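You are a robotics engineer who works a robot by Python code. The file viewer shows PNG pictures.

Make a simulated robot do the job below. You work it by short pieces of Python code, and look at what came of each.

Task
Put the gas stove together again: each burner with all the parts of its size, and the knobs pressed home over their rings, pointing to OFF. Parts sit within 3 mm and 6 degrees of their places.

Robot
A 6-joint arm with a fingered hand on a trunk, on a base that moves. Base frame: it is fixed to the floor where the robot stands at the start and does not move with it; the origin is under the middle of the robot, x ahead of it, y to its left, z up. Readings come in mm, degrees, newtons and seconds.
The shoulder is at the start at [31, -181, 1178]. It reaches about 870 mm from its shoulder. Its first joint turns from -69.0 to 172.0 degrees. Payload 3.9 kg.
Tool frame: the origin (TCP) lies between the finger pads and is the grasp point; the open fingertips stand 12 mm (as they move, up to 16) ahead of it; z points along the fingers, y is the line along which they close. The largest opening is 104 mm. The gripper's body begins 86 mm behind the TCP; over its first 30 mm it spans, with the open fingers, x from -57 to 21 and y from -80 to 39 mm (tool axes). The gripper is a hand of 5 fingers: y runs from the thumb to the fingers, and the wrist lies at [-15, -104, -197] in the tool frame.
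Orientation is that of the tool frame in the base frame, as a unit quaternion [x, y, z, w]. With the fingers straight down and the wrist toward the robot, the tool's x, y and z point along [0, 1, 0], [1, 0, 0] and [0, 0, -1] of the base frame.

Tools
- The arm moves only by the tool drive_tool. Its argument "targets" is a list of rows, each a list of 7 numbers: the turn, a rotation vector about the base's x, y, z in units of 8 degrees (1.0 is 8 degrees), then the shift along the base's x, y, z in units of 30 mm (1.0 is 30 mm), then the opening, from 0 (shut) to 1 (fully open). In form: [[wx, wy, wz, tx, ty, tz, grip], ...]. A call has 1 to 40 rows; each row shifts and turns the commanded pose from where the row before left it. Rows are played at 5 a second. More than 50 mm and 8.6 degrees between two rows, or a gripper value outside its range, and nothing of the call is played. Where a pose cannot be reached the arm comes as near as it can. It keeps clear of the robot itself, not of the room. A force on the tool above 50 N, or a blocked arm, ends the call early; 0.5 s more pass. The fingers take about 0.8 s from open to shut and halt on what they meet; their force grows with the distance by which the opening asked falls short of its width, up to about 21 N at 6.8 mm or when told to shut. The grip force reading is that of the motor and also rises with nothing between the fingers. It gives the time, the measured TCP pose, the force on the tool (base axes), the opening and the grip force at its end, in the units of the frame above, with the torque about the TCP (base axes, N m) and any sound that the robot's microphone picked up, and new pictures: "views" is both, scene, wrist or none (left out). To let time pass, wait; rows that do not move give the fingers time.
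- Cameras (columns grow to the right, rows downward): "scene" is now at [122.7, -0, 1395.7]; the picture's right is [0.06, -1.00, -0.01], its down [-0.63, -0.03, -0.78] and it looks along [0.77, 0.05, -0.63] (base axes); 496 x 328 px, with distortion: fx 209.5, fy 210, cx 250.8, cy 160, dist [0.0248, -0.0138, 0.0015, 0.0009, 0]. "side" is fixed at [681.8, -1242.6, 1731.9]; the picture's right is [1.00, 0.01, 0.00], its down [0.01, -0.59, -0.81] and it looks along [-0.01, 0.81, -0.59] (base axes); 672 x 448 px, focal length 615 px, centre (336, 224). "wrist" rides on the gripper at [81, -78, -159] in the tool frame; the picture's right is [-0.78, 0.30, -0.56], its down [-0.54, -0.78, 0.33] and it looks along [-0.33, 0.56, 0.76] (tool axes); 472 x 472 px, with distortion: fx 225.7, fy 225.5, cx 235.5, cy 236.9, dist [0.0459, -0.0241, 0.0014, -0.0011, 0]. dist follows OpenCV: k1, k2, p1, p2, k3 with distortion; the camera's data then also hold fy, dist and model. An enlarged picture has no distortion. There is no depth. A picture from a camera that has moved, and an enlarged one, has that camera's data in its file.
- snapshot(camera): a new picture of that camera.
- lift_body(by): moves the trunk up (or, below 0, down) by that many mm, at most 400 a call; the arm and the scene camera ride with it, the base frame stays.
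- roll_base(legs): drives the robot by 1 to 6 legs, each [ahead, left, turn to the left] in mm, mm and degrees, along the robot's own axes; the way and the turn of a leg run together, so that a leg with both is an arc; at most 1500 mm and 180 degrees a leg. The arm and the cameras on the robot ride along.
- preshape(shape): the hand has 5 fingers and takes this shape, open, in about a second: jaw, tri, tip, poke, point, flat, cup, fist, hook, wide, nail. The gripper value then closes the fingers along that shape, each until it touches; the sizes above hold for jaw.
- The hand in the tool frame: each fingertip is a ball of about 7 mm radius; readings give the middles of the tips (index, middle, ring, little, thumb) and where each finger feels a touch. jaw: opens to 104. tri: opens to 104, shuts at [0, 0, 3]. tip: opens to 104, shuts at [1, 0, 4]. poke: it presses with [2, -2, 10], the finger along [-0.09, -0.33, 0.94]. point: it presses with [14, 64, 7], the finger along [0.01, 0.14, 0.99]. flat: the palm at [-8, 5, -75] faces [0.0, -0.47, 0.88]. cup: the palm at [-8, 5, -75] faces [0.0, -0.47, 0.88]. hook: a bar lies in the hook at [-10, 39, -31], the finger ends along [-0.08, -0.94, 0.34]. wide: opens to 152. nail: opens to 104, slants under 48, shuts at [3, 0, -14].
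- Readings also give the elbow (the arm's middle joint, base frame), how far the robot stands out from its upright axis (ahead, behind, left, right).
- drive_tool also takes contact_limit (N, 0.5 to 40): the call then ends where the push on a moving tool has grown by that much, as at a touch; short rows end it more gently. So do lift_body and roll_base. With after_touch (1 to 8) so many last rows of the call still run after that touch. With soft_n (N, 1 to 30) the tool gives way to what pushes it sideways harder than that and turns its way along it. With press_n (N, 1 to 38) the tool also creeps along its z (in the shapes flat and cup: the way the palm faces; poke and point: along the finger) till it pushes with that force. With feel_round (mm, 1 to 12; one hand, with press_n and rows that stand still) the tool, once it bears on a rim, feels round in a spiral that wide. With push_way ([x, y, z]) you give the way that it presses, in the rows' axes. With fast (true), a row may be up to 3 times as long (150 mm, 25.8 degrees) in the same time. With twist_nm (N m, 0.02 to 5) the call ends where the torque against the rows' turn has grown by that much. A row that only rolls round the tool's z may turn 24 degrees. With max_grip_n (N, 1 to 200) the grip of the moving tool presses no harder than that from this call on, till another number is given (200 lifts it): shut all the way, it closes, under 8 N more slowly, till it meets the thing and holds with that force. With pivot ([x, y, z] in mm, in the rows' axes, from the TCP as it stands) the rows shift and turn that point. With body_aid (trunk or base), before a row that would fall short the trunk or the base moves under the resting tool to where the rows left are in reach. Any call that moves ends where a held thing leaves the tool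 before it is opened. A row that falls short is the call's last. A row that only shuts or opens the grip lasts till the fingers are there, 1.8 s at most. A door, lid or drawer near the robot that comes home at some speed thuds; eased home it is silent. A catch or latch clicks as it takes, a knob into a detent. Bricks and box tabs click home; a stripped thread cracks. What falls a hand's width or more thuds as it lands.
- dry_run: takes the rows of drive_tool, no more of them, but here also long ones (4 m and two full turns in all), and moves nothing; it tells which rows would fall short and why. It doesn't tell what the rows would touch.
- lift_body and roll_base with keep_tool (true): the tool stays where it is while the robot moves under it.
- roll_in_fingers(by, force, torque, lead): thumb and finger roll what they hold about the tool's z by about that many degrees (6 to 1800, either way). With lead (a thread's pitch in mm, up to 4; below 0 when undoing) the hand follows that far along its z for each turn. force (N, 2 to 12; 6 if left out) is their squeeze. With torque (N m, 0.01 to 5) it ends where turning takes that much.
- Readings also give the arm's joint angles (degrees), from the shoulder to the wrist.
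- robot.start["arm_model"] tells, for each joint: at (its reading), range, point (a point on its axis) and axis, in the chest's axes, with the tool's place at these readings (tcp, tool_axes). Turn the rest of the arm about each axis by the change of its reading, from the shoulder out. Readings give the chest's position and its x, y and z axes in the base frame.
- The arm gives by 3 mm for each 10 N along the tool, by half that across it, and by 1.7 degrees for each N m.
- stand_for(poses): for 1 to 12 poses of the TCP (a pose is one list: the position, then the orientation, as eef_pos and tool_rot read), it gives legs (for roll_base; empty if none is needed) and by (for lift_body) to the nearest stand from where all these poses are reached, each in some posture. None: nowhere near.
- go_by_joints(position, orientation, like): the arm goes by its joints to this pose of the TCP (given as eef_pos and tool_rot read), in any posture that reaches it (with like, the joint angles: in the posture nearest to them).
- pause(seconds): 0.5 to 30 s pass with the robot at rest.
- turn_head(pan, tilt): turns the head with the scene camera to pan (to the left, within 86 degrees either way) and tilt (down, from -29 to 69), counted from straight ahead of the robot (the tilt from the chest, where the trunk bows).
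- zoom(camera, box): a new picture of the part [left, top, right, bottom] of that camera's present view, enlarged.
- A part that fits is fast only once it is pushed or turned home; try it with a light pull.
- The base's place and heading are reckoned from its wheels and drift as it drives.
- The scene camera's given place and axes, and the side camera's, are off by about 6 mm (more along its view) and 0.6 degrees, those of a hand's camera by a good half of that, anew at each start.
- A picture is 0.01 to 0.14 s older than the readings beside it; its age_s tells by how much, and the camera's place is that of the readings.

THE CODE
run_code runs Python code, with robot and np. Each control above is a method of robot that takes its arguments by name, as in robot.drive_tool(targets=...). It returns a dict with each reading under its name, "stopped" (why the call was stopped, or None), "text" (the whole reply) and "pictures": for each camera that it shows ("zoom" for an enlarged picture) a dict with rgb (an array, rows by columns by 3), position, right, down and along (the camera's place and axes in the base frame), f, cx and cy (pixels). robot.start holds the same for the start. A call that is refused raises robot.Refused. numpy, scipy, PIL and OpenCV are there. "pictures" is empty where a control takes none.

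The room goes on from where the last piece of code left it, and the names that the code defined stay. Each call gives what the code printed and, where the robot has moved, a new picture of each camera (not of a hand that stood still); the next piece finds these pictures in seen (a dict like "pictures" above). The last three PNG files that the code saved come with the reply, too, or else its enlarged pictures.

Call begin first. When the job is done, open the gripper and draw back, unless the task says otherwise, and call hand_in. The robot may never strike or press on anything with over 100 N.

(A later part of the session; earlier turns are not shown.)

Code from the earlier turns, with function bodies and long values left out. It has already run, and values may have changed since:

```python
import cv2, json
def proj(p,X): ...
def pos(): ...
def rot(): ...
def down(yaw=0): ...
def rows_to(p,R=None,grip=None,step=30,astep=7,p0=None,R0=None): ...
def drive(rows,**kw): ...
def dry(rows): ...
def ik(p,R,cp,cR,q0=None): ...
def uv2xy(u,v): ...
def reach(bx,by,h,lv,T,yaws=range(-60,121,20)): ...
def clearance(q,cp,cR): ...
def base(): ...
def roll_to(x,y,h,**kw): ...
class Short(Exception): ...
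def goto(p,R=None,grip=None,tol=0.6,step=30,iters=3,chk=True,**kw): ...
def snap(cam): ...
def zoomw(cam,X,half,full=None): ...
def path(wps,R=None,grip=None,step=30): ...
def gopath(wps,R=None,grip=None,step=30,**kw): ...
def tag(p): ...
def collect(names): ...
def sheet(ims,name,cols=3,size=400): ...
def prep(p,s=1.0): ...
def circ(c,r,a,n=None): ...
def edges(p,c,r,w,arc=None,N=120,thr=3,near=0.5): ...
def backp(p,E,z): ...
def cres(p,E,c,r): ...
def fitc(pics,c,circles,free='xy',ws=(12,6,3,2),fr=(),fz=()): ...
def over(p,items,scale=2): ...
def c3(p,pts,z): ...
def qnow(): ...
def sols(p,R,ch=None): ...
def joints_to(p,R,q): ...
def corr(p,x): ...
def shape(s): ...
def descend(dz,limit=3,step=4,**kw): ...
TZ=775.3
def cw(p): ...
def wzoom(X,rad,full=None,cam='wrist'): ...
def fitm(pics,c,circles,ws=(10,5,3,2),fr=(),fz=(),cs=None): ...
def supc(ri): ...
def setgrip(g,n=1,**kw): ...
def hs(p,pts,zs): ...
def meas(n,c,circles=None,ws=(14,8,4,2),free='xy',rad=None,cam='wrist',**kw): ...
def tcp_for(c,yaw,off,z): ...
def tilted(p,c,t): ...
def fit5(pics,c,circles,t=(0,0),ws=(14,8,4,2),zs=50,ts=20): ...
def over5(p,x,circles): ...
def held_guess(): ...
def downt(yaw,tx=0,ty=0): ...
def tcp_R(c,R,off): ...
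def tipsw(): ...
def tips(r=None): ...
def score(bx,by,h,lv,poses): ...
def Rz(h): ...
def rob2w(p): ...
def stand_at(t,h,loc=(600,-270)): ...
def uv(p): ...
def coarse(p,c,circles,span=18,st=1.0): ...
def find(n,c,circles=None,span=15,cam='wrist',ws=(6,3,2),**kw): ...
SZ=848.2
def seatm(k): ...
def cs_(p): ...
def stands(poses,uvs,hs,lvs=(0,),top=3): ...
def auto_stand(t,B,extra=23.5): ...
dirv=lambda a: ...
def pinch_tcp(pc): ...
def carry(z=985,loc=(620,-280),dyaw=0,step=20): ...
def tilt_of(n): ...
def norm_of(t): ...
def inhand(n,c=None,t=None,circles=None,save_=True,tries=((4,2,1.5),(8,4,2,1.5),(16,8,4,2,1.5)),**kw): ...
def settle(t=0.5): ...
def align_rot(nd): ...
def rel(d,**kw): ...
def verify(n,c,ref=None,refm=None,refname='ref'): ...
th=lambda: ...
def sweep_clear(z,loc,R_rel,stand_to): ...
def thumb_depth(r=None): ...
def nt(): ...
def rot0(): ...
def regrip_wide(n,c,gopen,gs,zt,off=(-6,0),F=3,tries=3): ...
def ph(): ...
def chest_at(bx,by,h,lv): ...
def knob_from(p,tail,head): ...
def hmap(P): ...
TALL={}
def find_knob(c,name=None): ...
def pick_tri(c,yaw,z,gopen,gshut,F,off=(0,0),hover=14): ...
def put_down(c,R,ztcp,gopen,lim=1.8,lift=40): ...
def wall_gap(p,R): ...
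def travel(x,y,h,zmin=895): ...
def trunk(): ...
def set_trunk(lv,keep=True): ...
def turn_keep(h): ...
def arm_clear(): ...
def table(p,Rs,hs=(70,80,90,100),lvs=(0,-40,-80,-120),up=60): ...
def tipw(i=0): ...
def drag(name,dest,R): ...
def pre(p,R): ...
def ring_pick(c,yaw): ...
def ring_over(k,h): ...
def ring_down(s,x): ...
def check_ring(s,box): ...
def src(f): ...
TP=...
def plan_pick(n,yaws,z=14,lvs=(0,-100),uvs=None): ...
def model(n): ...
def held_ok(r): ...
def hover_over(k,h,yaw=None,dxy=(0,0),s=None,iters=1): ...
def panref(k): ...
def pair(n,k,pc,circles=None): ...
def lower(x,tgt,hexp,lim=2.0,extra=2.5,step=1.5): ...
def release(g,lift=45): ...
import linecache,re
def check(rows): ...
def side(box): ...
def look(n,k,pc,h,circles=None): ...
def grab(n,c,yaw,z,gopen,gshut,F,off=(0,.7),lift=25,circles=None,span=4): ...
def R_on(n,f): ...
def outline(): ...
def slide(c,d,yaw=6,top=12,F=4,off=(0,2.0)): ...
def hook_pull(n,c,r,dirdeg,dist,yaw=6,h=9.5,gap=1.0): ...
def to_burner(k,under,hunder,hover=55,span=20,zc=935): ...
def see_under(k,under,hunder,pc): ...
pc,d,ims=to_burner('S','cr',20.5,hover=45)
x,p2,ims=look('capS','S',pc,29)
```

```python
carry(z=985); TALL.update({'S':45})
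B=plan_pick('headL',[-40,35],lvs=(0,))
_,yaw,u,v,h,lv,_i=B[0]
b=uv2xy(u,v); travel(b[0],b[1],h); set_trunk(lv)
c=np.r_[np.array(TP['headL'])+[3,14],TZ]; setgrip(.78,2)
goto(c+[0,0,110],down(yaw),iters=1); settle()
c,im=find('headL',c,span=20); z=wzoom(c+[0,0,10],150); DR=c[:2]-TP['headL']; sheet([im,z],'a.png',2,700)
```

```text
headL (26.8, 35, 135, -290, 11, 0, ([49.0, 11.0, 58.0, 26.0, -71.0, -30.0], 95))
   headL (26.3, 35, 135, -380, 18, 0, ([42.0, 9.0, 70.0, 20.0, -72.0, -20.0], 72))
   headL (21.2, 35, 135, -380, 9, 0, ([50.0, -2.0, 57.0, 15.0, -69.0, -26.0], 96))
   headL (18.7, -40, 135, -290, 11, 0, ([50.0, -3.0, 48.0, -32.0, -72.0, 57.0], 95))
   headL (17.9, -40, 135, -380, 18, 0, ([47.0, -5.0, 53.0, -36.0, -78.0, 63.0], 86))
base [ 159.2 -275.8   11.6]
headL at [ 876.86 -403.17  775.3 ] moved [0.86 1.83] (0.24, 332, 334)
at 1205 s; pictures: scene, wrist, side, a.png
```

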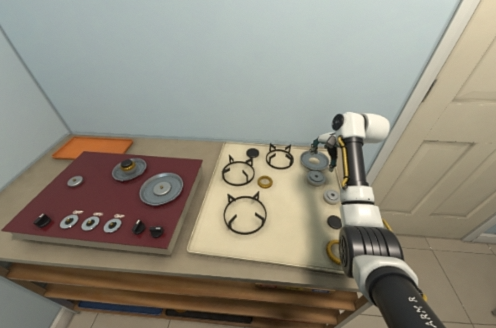

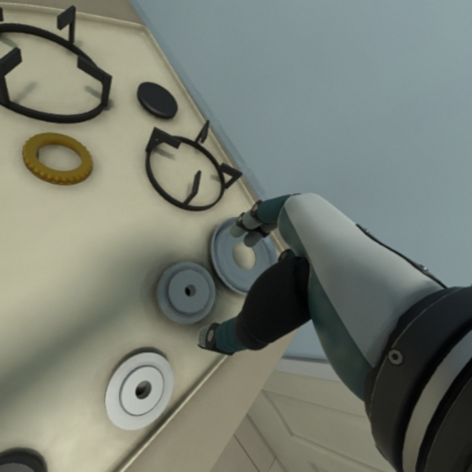

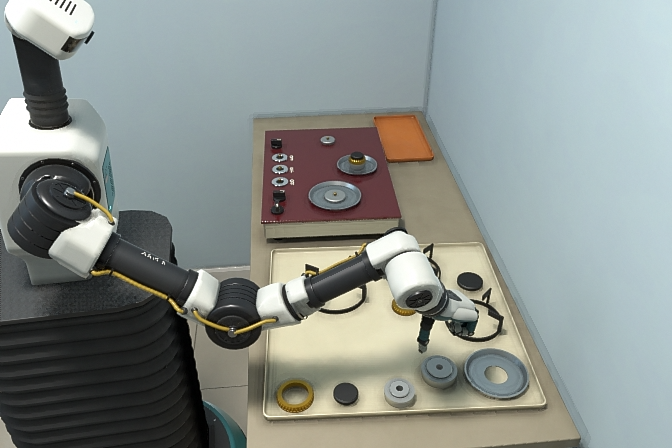

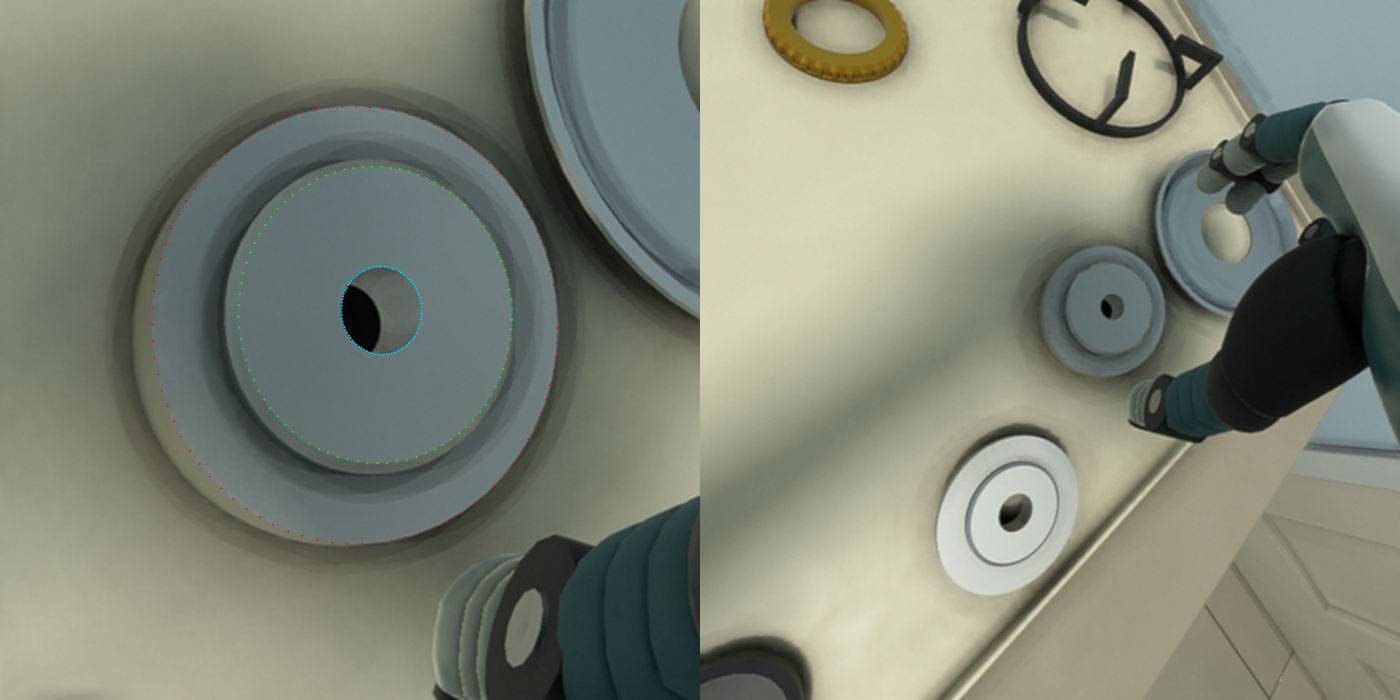

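```python
ok,c=grab('headL',c,40,TZ+12,.78,.50,10,off=(-1,.5),lift=15)
if ok:
    r=settle(3); x,off,im=inhand('headL',zs=3,ts=8); tips()
```

```text
pre (0.0, 33, 100, array([ 494., -451.,  973.]), 139)
headL at [ 877.4  -403.09  775.3 ] moved [0.55 0.08] (0.51, 268, 309) 
gap 61.9 F 9.9 tips [[8.6, 39.1, 4.4], [-8.3, 38.9, 3.8], [-25.3, -5.3, -65.2], [-36.9, -5.5, -70.9], [0.2, -38.4, 3.1]] 
   touch [[8.4, 34.3, 2.8], [-8.0, 33.7, 3.2], None, None, [-0.8, -32.6, 2.0]] z 786.4 f [-0.8, 0.1, 0.0]
   mean [0.24, -0.03, -0.13] tips over foot [6.56 7.22 8.11]
gap 61.9 F 9.9 tips [[8.6, 39.1, 4.4], [-8.3, 38.9, 3.8], [-25.3, -5.3, -65.2], [-36.9, -5.5, -70.9], [0.2, -38.4, 3.1]] 
   touch [[8.1, 33.9, 2.5], [-7.4, 33.3, 3.0], None, None, [-1.5, -33.8, 2.0]] z 801.9 f [-0.1, 0.3, -1.1]
weight [-0.26, -0.26, -1.01]
headL in hand: at [ 877.41 -402.6   792.26] tilt [-0.21 -0.64] tool off [-1.95  0.86  9.64] (0.24, 238, 238)
headL in hand: at [ 877.33 -402.65  792.37] tilt [-0.37 -0.62] tool off [-1.94  0.76  9.53] (0.24, 233, 233)
gap 61.9 F 11.0 tips [[8.6, 39.1, 4.4], [-8.3, 38.9, 3.8], [-25.3, -5.3, -65.2], [-36.9, -5.5, -70.9], [0.2, -38.4, 3.1]] 
   touch [[7.6, 34.5, 3.5], [-7.5, 33.8, 3.2], None, None, [-0.7, -33.8, 2.3]] z 801.9 f [-1.2, 0.5, -1.9]
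at 1219 s; pictures: scene, wrist, side, a.png
```

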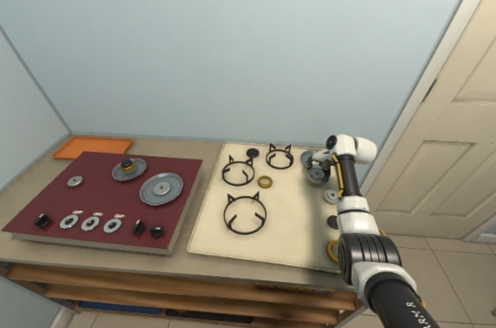

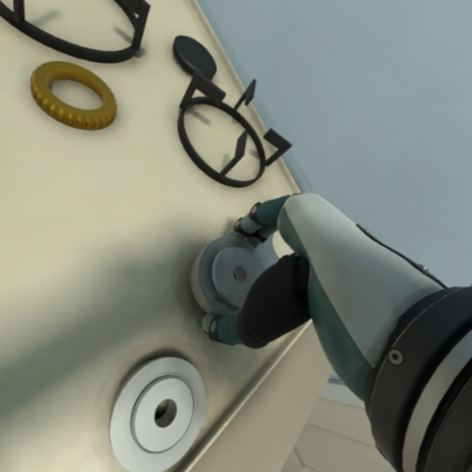

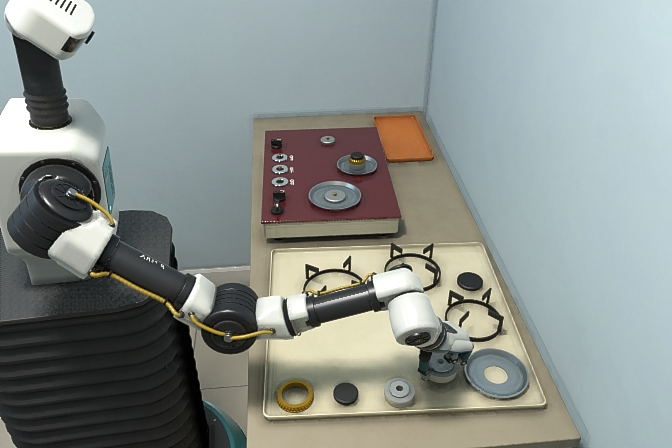

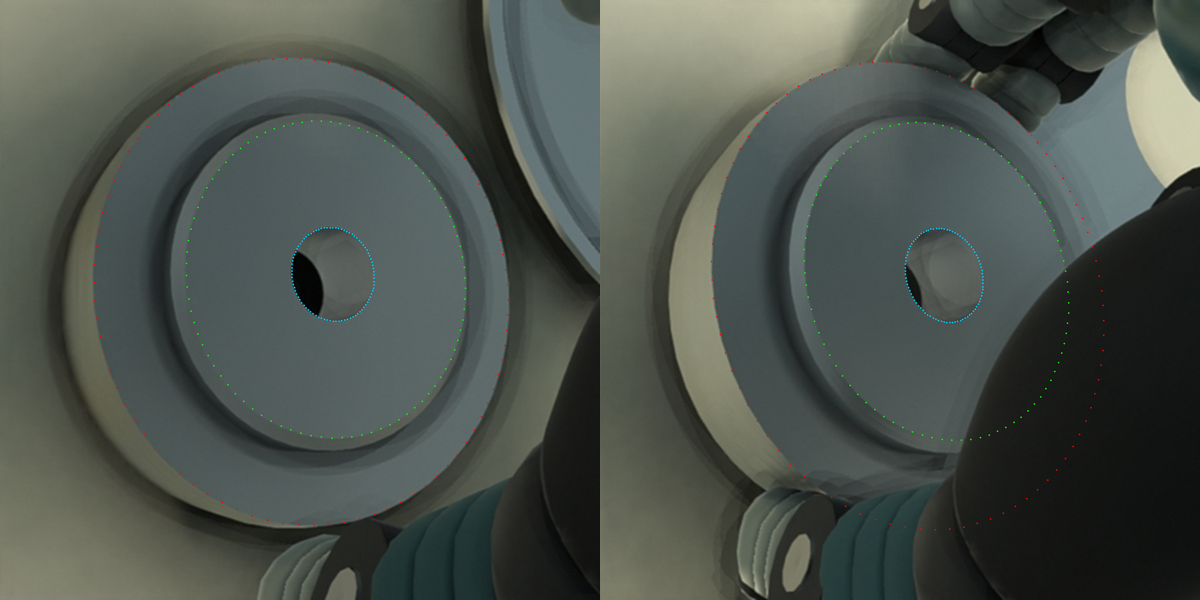

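```python
pc,d,ims=to_burner('L','seat',0,hover=70,zc=945); sheet(ims,'a.png',2,600)
```

```text
gap 61.7 F 9.7 tips [[8.6, 39.1, 4.4], [-8.3, 38.9, 3.8], [-25.3, -5.3, -65.2], [-36.9, -5.5, -70.9], [0.2, -38.4, 3.1]] 
   touch [[7.5, 33.8, 2.8], [-7.7, 34.4, 3.4], None, None, [-0.8, -33.4, 1.4]] z 943.6 f [-0.1, 0.4, -2.6]
base [ 50.5 -92.4  40.6]
gap 61.6 F 9.9 tips [[8.8, 37.5, 4.3], [-8.3, 38.9, 3.8], [-25.3, -5.3, -65.2], [-36.9, -5.5, -70.9], [0.2, -38.4, 3.1]] 
   touch [[8.7, 34.3, 2.7], [-7.4, 34.2, 3.5], None, None, [-0.9, -32.9, 3.1]] z 945.7 f [0.4, 0.4, -0.6]
pre (0.0, 18, 95, array([378., -73., 934.]), 282) (0.0, 26, 52, array([355., -92., 909.]), 282)
panL at [659.26 114.41 848.2 ] moved [-4.74  8.41] (0.25, 126, 131) 
seat at [657.72 116.15 848.2 ] moved [-1.53  1.74] (0.47, 60, 61) 
pan [659.25 114.41 848.2 ] (0.24, 126, 126) seat - pan [-1.53  1.74  0.  ]
gap 61.6 F 10.2 tips [[8.8, 37.5, 4.3], [-8.3, 38.9, 3.8], [-25.3, -5.3, -65.2], [-36.9, -5.5, -70.9], [0.2, -38.4, 3.1]] 
   touch [[7.3, 33.3, 3.4], [-8.3, 34.9, 3.1], None, None, [-1.3, -33.7, 2.6]] z 927.6 f [0.7, 0.9, -1.4]
at 1230 s; pictures: scene, wrist, side, a.png
```

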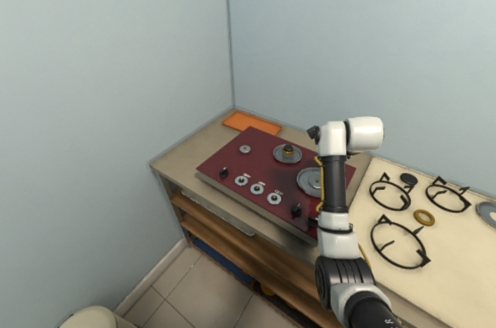

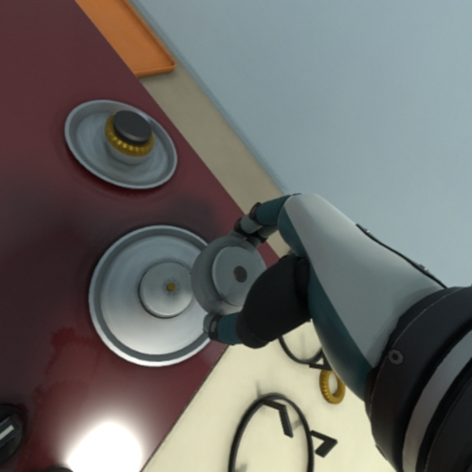

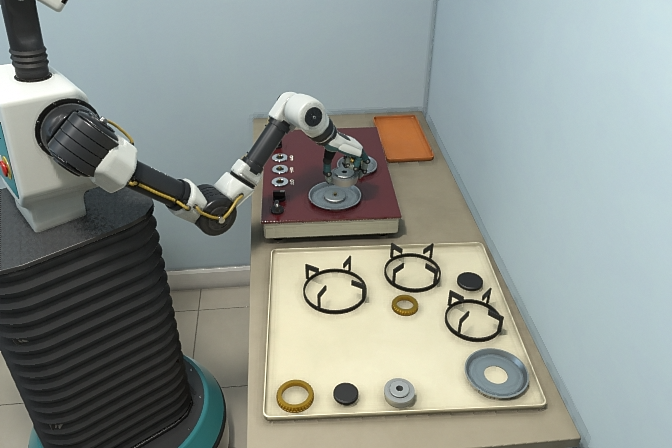

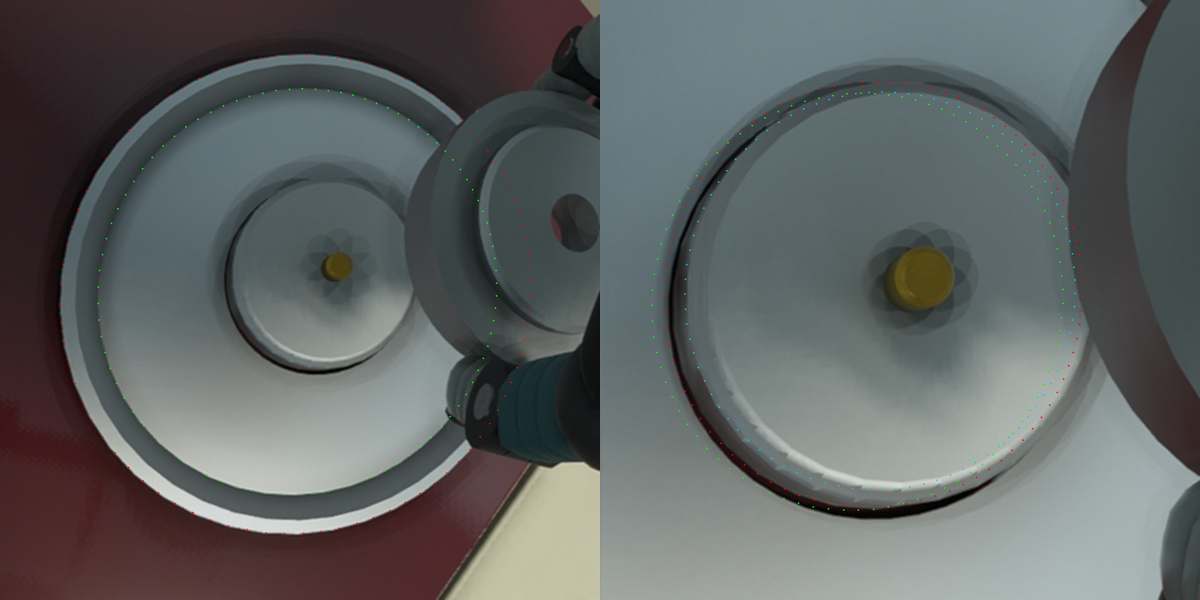

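```python
x,off,im=inhand('headL',zs=1,ts=5)
R=hover_over('L',14,s=pc,iters=2)
x,p2,ims=pair('headL','L',pc); sheet(ims+[side([305,168,365,213])],'a.png',3,520)
```

```text
headL in hand: at [683.03  94.52 917.16] tilt [-0.37  0.57] tool off [-0.95  0.27 10.44] (0.24, 273, 273)
pre (0.0, 21, 59, array([336., -67., 910.]), 304) (0.0, 21, 81, array([332., -71., 906.]), 304)
headL in hand: at [660.89 114.07 862.22] tilt [0.71 0.54] tool off [-0.21  0.87 10.89] (0.24, 273, 273)
   pan [659.32 115.36 848.2 ] (0.26, 78, 78)  part-pan [ 1.58 -1.29 14.02]
at 1233 s; pictures: scene, wrist, side, a.png
```

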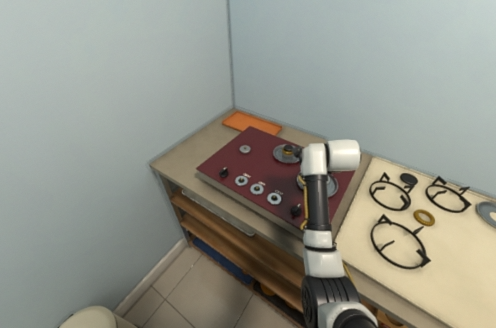

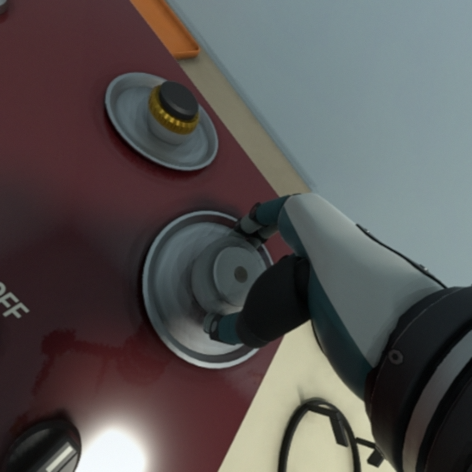

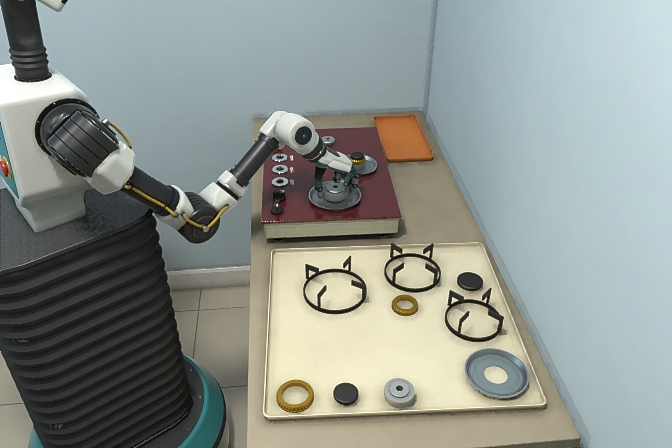

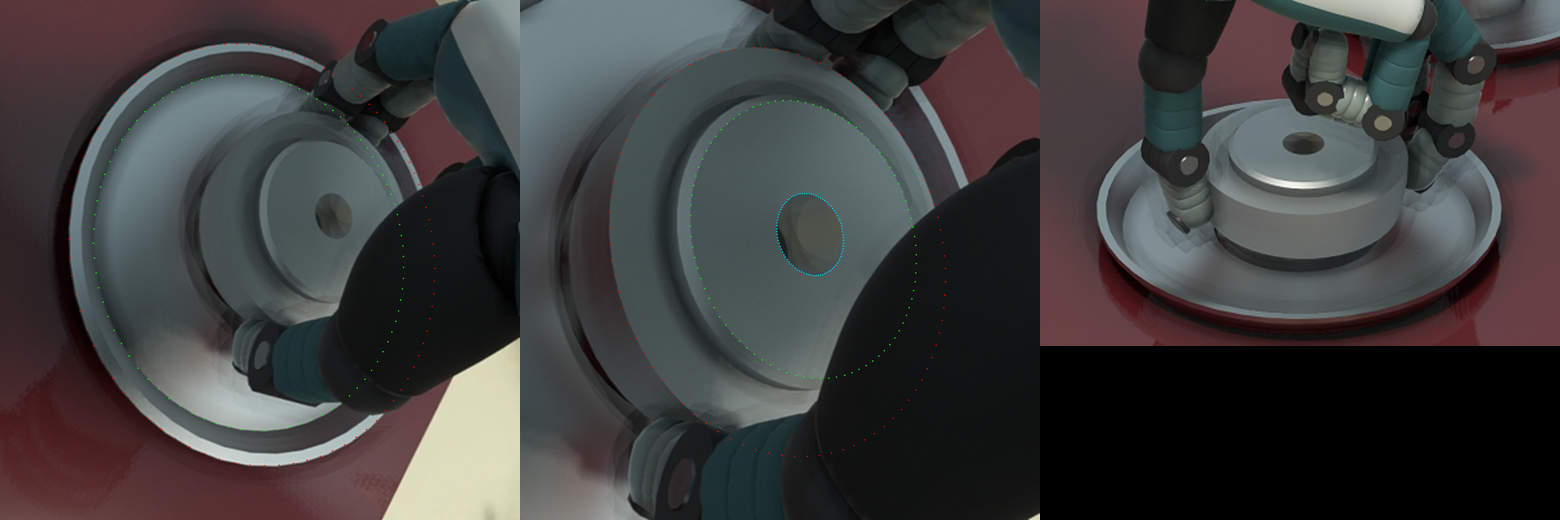

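```python
h=lower(x,p2,2,lim=2.5)
if h<6:
    release(.80,60); goto(np.r_[pc[:2]+[15,-15],SZ+100],rot(),iters=1); settle(); x,p2,ims=look('headL','L',p2,2); sheet(ims,'a.png',3,520)
else:
    x,p2,ims=pair('headL','L',pc); sheet(ims+[side([305,168,365,213])],'a.png',3,520)
```

```text
foot over stove 6.4 (expected 2.0) touch [2.09, 0.41, -2.14]
gap 61.9 F 10.0 tips [[8.5, 39.4, 4.5], [-8.3, 38.9, 3.8], [-25.2, -3.9, -66.3], [-37.6, -4.8, -69.7], [0.3, -38.7, 2.7]] 
   touch [[8.0, 34.1, 3.0], [-7.8, 35.2, 2.4], None, None, [-0.7, -33.7, 2.1]] z 865.5 f [2.1, 0.5, -1.8]
headL in hand: at [659.43 115.47 855.74] tilt [-0.43 -0.65] tool off [-0.56  0.87  9.76] (0.24, 267, 267)
   pan [658.83 115.46 848.2 ] (0.26, 58, 58)  part-pan [0.61 0.01 7.54]
at 1236 s; pictures: scene, wrist, side, a.png
```

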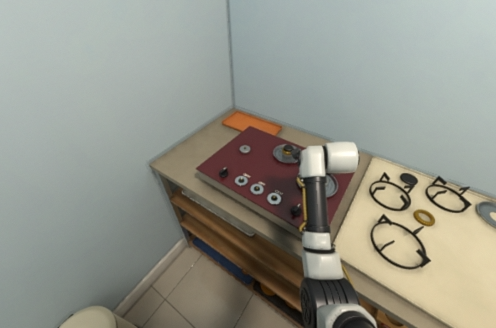

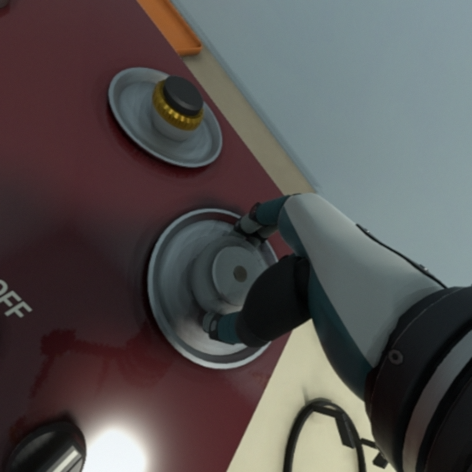

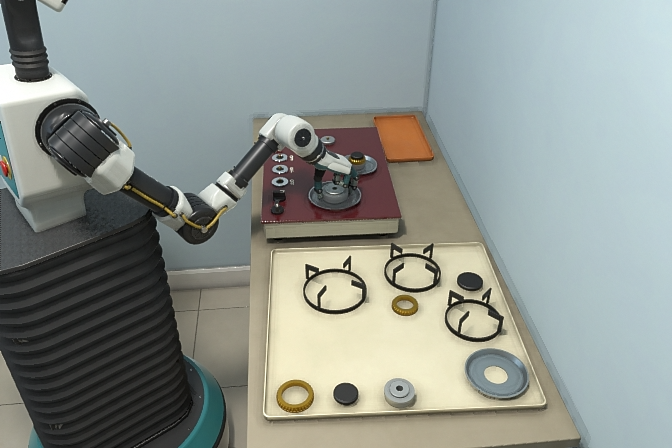

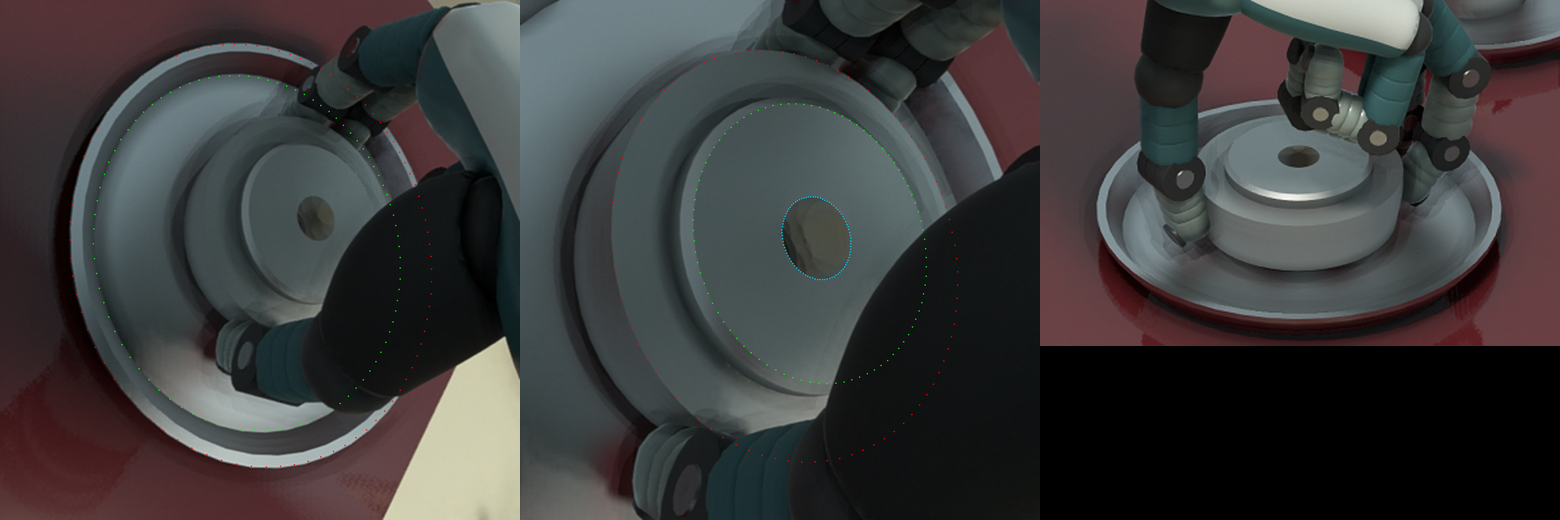

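```python
z0=pos()[2]-6.4; rel([0.9,0.2,0]); r=descend(7,3,1.2); r=settle(.5); h=pos()[2]-z0; print(h,r['mean force']); tips()
if h<5:
    release(.80,60); goto(np.r_[pc[:2]+[15,-15],SZ+100],rot(),iters=1); settle(); x,p2,ims=look('headL','L',p2,2); sheet(ims,'a.png',3,520)
```

```text
2.5 [0.17, 0.08, -0.13]
gap 61.9 F 9.7 tips [[8.5, 39.4, 4.5], [-8.3, 38.9, 3.8], [-25.2, -3.9, -66.3], [-37.6, -4.8, -69.7], [0.3, -38.7, 2.7]] 
   touch [[7.9, 33.3, 3.0], [-8.5, 36.2, 4.6], None, None, [0.0, -33.7, 2.5]] z 861.6 f [0.5, 1.0, -0.5]
headL in hand: at [659.23 113.73 852.29] tilt [-0.1  -0.32] tool off [19.01 -7.9  96.27] (0.24, 348, 348)
   pan [658.82 113.49 849.44] (0.25, 171, 171)  part-pan [0.41 0.24 2.85]
at 1245 s; pictures: scene, wrist, side, a.png
```

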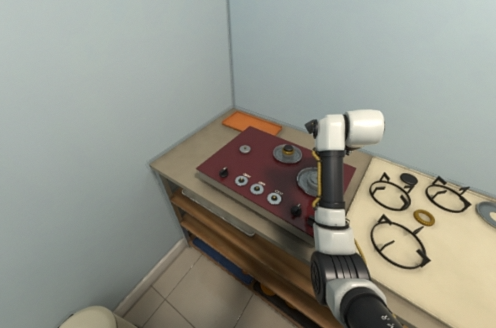

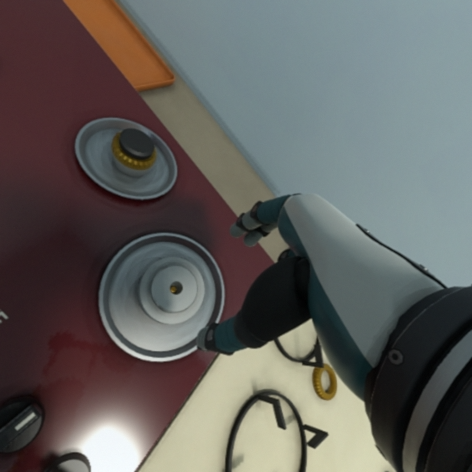

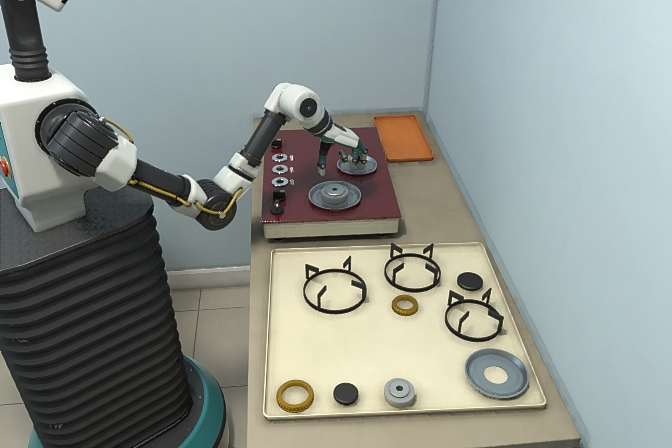

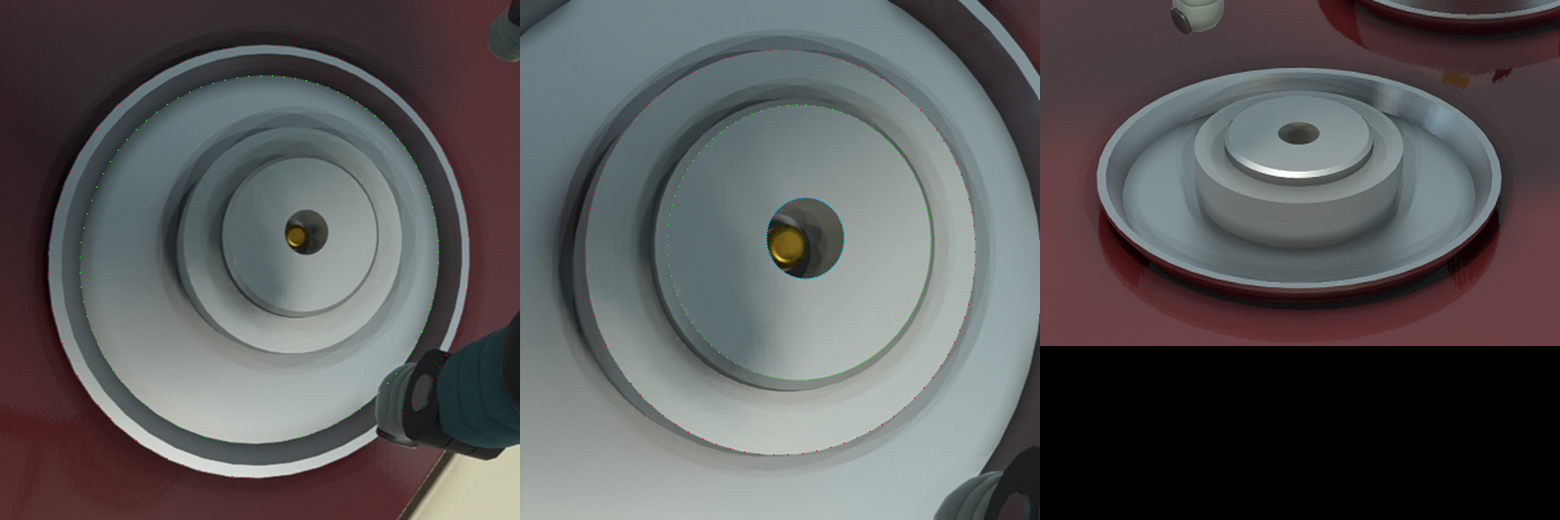

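```python
carry(z=985); TALL.update({'L':30})
ks=sorted([k for k in linecache.cache if re.fullmatch(r'code\d+',k)],key=lambda k:int(k[4:]))
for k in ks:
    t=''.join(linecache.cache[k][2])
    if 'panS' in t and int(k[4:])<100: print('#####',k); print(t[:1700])
```

```text
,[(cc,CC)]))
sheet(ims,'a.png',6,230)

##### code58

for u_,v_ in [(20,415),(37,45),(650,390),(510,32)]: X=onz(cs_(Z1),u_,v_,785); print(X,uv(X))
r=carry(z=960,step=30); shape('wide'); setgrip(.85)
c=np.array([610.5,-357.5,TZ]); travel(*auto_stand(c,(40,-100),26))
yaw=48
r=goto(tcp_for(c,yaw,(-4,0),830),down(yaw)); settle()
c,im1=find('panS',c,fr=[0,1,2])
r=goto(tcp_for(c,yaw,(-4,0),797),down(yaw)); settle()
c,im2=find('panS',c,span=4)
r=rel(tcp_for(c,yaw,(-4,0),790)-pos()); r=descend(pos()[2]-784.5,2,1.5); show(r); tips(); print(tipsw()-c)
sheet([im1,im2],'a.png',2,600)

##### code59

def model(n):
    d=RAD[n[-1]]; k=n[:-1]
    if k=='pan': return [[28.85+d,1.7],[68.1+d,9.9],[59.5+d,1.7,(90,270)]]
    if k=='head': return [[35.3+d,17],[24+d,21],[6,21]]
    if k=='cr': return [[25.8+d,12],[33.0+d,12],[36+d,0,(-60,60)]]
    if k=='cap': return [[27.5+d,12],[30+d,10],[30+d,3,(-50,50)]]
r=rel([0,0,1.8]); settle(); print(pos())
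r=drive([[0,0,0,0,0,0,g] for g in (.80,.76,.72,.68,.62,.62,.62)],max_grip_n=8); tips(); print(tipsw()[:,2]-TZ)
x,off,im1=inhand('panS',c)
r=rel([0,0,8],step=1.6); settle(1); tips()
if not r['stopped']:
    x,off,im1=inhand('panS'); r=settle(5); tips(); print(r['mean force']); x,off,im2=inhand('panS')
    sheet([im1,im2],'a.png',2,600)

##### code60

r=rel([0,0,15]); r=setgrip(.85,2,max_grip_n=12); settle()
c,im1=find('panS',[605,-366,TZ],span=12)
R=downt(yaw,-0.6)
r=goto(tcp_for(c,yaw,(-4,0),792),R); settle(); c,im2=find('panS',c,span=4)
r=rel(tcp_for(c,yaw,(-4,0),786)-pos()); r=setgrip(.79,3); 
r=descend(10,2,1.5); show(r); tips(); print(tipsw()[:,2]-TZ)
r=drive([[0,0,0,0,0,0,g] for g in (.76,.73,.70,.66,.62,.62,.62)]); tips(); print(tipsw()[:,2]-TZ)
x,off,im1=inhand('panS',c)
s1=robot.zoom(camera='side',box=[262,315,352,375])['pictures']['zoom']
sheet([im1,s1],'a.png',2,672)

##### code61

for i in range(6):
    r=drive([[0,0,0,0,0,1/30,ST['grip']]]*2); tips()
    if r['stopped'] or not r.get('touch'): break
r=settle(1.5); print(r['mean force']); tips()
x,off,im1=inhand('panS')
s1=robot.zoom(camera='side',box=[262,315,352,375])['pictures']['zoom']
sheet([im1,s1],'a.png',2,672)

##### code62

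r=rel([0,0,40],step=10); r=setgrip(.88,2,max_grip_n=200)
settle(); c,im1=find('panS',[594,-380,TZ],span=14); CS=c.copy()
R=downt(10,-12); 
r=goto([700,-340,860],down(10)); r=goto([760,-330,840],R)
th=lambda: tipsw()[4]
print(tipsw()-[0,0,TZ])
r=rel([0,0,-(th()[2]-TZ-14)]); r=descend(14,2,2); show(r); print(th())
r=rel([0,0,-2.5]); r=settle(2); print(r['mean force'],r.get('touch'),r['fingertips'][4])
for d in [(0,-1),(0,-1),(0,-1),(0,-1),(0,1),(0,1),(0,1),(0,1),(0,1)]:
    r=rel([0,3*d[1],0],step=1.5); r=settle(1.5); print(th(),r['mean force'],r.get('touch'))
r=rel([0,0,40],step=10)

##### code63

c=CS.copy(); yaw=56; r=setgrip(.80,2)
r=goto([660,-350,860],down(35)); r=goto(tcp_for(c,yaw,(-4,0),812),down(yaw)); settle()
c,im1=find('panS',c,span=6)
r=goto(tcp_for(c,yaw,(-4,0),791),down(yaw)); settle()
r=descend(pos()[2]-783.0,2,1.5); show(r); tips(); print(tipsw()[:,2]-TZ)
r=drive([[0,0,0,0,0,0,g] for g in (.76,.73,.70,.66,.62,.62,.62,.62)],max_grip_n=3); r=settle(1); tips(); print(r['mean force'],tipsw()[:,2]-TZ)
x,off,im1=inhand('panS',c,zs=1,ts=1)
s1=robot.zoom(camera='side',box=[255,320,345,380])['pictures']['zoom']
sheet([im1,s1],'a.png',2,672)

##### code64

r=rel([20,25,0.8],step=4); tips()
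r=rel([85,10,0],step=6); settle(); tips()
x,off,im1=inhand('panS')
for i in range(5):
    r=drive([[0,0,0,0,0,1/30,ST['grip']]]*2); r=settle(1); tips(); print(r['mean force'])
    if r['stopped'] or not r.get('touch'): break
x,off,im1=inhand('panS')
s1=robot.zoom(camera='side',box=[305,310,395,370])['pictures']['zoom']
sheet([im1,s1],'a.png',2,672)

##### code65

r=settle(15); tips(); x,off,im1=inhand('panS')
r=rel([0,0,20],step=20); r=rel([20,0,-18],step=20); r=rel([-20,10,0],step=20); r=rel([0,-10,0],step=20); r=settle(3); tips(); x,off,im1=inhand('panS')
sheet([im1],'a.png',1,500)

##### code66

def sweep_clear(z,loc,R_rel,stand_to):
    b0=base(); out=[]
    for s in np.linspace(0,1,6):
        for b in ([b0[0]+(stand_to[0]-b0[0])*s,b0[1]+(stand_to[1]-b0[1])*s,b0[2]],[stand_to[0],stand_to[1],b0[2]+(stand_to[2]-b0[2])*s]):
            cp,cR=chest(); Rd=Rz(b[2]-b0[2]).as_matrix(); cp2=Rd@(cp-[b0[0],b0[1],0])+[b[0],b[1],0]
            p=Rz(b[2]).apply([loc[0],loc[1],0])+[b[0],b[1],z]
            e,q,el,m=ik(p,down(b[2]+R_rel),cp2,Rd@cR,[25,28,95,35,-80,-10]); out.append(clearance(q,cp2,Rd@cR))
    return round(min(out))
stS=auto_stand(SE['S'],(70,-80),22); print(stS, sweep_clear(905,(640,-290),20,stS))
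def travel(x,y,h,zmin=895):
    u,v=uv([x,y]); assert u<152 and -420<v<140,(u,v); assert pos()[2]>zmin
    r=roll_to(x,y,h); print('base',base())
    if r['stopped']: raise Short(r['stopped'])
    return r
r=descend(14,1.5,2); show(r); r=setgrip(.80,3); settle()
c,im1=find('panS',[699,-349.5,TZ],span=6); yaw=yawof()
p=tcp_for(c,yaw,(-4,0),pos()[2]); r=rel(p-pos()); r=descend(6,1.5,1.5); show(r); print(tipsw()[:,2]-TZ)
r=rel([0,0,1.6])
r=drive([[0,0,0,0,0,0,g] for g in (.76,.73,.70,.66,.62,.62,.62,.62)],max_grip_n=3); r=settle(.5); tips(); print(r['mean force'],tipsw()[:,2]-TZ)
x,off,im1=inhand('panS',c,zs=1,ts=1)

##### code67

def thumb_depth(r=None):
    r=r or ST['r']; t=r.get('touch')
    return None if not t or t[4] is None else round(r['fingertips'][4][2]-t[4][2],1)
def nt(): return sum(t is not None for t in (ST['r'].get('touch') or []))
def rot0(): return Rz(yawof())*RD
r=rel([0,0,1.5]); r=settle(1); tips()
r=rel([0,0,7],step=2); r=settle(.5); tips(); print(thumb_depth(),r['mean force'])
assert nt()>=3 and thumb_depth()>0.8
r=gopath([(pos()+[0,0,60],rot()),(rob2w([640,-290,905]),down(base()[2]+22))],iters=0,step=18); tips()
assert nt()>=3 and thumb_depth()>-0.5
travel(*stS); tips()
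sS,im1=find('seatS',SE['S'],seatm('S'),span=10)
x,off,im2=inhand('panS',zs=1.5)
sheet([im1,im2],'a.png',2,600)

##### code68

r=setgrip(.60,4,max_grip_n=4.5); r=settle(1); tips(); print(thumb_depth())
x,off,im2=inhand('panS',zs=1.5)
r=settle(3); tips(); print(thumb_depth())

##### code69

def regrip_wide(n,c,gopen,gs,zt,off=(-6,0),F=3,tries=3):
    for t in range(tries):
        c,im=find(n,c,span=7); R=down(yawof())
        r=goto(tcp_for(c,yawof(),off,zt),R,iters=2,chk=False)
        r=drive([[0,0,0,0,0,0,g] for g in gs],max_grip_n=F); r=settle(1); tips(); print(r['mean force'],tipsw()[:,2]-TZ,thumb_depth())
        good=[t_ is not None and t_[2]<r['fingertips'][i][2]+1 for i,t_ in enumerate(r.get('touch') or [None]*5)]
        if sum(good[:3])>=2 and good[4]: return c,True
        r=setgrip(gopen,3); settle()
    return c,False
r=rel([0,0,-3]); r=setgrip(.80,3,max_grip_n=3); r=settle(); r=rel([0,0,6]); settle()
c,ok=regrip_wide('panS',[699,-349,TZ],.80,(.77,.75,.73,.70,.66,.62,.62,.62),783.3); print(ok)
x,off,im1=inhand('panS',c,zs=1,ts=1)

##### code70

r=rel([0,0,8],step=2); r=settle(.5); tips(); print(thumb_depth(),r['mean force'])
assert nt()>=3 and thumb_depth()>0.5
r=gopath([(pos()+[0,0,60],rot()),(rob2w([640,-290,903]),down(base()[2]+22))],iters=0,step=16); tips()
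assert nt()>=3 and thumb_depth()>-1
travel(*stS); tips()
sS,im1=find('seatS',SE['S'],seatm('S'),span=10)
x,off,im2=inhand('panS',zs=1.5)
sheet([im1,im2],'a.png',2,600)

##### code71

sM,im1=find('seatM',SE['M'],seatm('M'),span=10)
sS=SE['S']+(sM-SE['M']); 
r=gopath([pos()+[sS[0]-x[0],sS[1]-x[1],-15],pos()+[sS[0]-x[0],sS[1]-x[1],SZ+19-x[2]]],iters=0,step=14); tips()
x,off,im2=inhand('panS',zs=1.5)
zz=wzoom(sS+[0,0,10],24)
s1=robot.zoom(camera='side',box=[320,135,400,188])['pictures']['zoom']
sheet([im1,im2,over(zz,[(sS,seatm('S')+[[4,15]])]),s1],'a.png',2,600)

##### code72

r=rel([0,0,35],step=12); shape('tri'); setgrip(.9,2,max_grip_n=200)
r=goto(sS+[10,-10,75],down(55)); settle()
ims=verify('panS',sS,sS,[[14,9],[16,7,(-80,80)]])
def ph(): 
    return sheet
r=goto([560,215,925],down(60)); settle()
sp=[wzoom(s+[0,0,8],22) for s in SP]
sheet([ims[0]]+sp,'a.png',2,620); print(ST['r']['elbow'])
at 1246 s; pictures: scene, wrist, side
```

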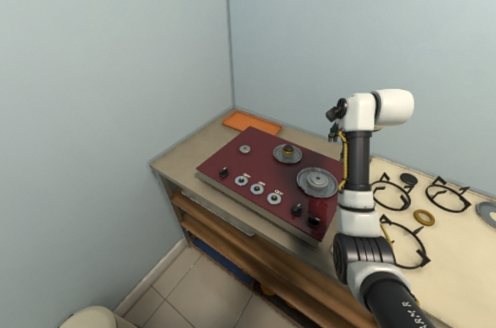

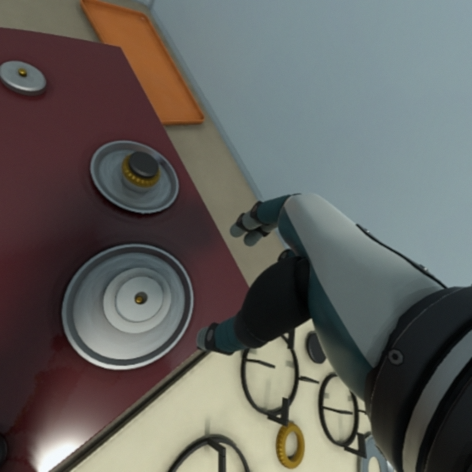

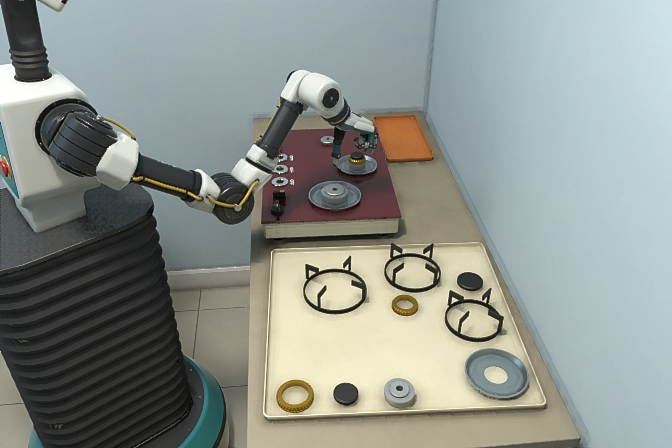

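```python
c=np.r_[TP['crL'],TZ]; PED=np.array([820,-360,TZ])
for yaw in (10,35):
    print(yaw); stands([(c+[0,0,11],down(yaw)),(c+[0,0,110],down(yaw)),(PED+[0,0,11],down(yaw))],[(u,v) for u in (0,40,80,120) for v in (-380,-290,-200,-100)],range(-10,35,7),lvs=(0,-60),top=3)
pm=np.r_[TP['panM'],TZ]
for yaw in (0,25):
    print('pan',yaw); stands([(pm+[0,0,6],down(yaw)),(pm+[0,0,100],down(yaw)),(PED+[0,0,20],down(yaw))],[(140,v) for v in (-400,-330,-260,-190)],range(0,45,6),lvs=(-60,-110),top=3)
```

```text
10
   (17.9, 80, -200, 4, 0, [([7.0, 26.0, 114.0, 25.0, -77.0, 5.0], 144), ([14.0, 33.0, 123.0, 33.0, -90.0, 13.0], 243), ([54.0, -0.0, 47.0, 4.0, -60.0, -7.0], 109)])
   (17.0, 120, -100, -3, 0, [([9.0, 36.0, 107.0, 40.0, -71.0, -3.0], 144), ([14.0, 47.0, 116.0, 48.0, -80.0, 7.0], 243), ([55.0, 3.0, 46.0, 13.0, -61.0, -17.0], 109)])
   (15.6, 120, -200, -3, 0, [([9.0, 16.0, 116.0, 21.0, -82.0, -4.0], 144), ([17.0, 21.0, 126.0, 27.0, -98.0, 3.0], 243), ([49.0, -7.0, 55.0, 1.0, -63.0, -10.0], 98)])
35
   (17.5, 80, -200, 4, -60, [([11.0, 46.0, 119.0, 56.0, -76.0, -8.0], 109), ([20.0, 57.0, 125.0, 68.0, -81.0, 2.0], 208), ([60.0, 5.0, 57.0, 24.0, -77.0, -33.0], 69)])
   (17.4, 120, -200, -3, 0, [([12.0, 25.0, 112.0, 45.0, -83.0, -25.0], 109), ([19.0, 32.0, 121.0, 52.0, -94.0, -13.0], 208), ([56.0, -3.0, 47.0, 21.0, -68.0, -39.0], 109)])
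   (15.9, 120, -200, -3, -60, [([15.0, 33.0, 122.0, 51.0, -88.0, -14.0], 109), ([26.0, 42.0, 128.0, 62.0, -96.0, -3.0], 204), ([56.0, -3.0, 64.0, 19.0, -82.0, -34.0], 56)])
pan 0
   (21.9, 140, -330, 42, -60, [([34.0, 46.0, 71.0, 24.0, -69.0, 30.0], 46), ([40.0, 50.0, 77.0, 27.0, -81.0, 29.0], 78), ([3.0, 53.0, 117.0, 22.0, -84.0, 62.0], 41)])
   (18.2, 140, -260, 36, -60, [([42.0, 42.0, 61.0, 24.0, -66.0, 18.0], 55), ([49.0, 46.0, 68.0, 25.0, -79.0, 18.0], 86), ([3.0, 57.0, 114.0, 27.0, -78.0, 58.0], 70)])
   (16.1, 140, -190, 30, -60, [([55.0, 38.0, 45.0, 23.0, -61.0, 4.0], 86), ([60.0, 41.0, 53.0, 23.0, -74.0, 5.0], 111), ([7.0, 56.0, 109.0, 30.0, -74.0, 48.0], 68)])
pan 25
   (21.6, 140, -330, 36, -60, [([46.0, 39.0, 62.0, 36.0, -68.0, -7.0], 58), ([52.0, 42.0, 68.0, 36.0, -80.0, -5.0], 87), ([12.0, 46.0, 114.0, 33.0, -77.0, 28.0], 36)])
   (17.0, 140, -260, 30, -60, [([57.0, 36.0, 46.0, 36.0, -66.0, -21.0], 89), ([62.0, 38.0, 55.0, 35.0, -78.0, -17.0], 114), ([15.0, 47.0, 109.0, 39.0, -74.0, 20.0], 42)])
   (11.9, 140, -260, 30, -110, [([57.0, 41.0, 60.0, 39.0, -75.0, -15.0], 30), ([67.0, 41.0, 62.0, 36.0, -86.0, -14.0], 69), ([14.0, 63.0, 117.0, 49.0, -72.0, 31.0], 54)])
at 1246 s; pictures: none, as the robot has not moved
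```

```python
o=stands([(c+[0,0,11],down(48)),(c+[0,0,110],down(48)),(PED+[0,0,11],down(20))],[(u,v) for u in (40,80,120) for v in (-380,-290,-200)],range(-10,35,5),lvs=(0,),top=3)
_,u,v,h,lv,_i=o[0]; b=uv2xy(u,v); travel(b[0],b[1],h); setgrip(.78,2)
c=c+[3,12,0]; goto(c+[0,0,110],down(48),iters=1); settle()
c,im=find('crL',c,span=20); DR=c[:2]-TP['crL']
def ruler(c,dus=(),dvs=(),rad=80,z=TZ+9):
    zz=wzoom(c+[0,0,5],rad); I=cv2.resize(np.asarray(zz['rgb']).copy(),None,fx=2,fy=2); cu=uv(c)
    for t in np.linspace(-rad,rad,41):
        for du in dus:
            q=(proj(zz,np.r_[uv2xy(cu[0]+du,cu[1]+t),z])[0]+.5)*2; cv2.circle(I,(int(q[0]),int(q[1])),2,(255,0,0) if du%20 else (0,0,255),-1)
        for dv in dvs:
            q=(proj(zz,np.r_[uv2xy(cu[0]+t,cu[1]+dv),z])[0]+.5)*2; cv2.circle(I,(int(q[0]),int(q[1])),2,(255,0,0) if dv%20 else (0,0,255),-1)
    return I
sheet([im,ruler(c,(-40,-50,-60),(-40,-50,-60))],'a.png',2,750)
```

```text
(20.8, 120, -200, 0, 0, [([11.0, 34.0, 110.0, 58.0, -82.0, -33.0], 109), ([17.0, 44.0, 119.0, 67.0, -87.0, -21.0], 208), ([49.0, -2.0, 58.0, 11.0, -67.0, -20.0], 95)])
   (17.9, 80, -290, 10, 0, [([6.0, 31.0, 117.0, 49.0, -79.0, -21.0], 109), ([12.0, 42.0, 126.0, 58.0, -86.0, -8.0], 208), ([48.0, -1.0, 57.0, 6.0, -65.0, -10.0], 95)])
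   (17.6, 80, -200, 5, 0, [([11.0, 38.0, 106.0, 60.0, -77.0, -31.0], 109), ([17.0, 49.0, 115.0, 69.0, -83.0, -20.0], 208), ([54.0, 3.0, 47.0, 14.0, -62.0, -19.0], 109)])
base [ 144.9 -184.9    0.3]
crL at [ 599.45 -461.03  775.3 ] moved [3.45 4.57] (0.25, 261, 268)
at 1254 s; pictures: scene, wrist, side, a.png
```

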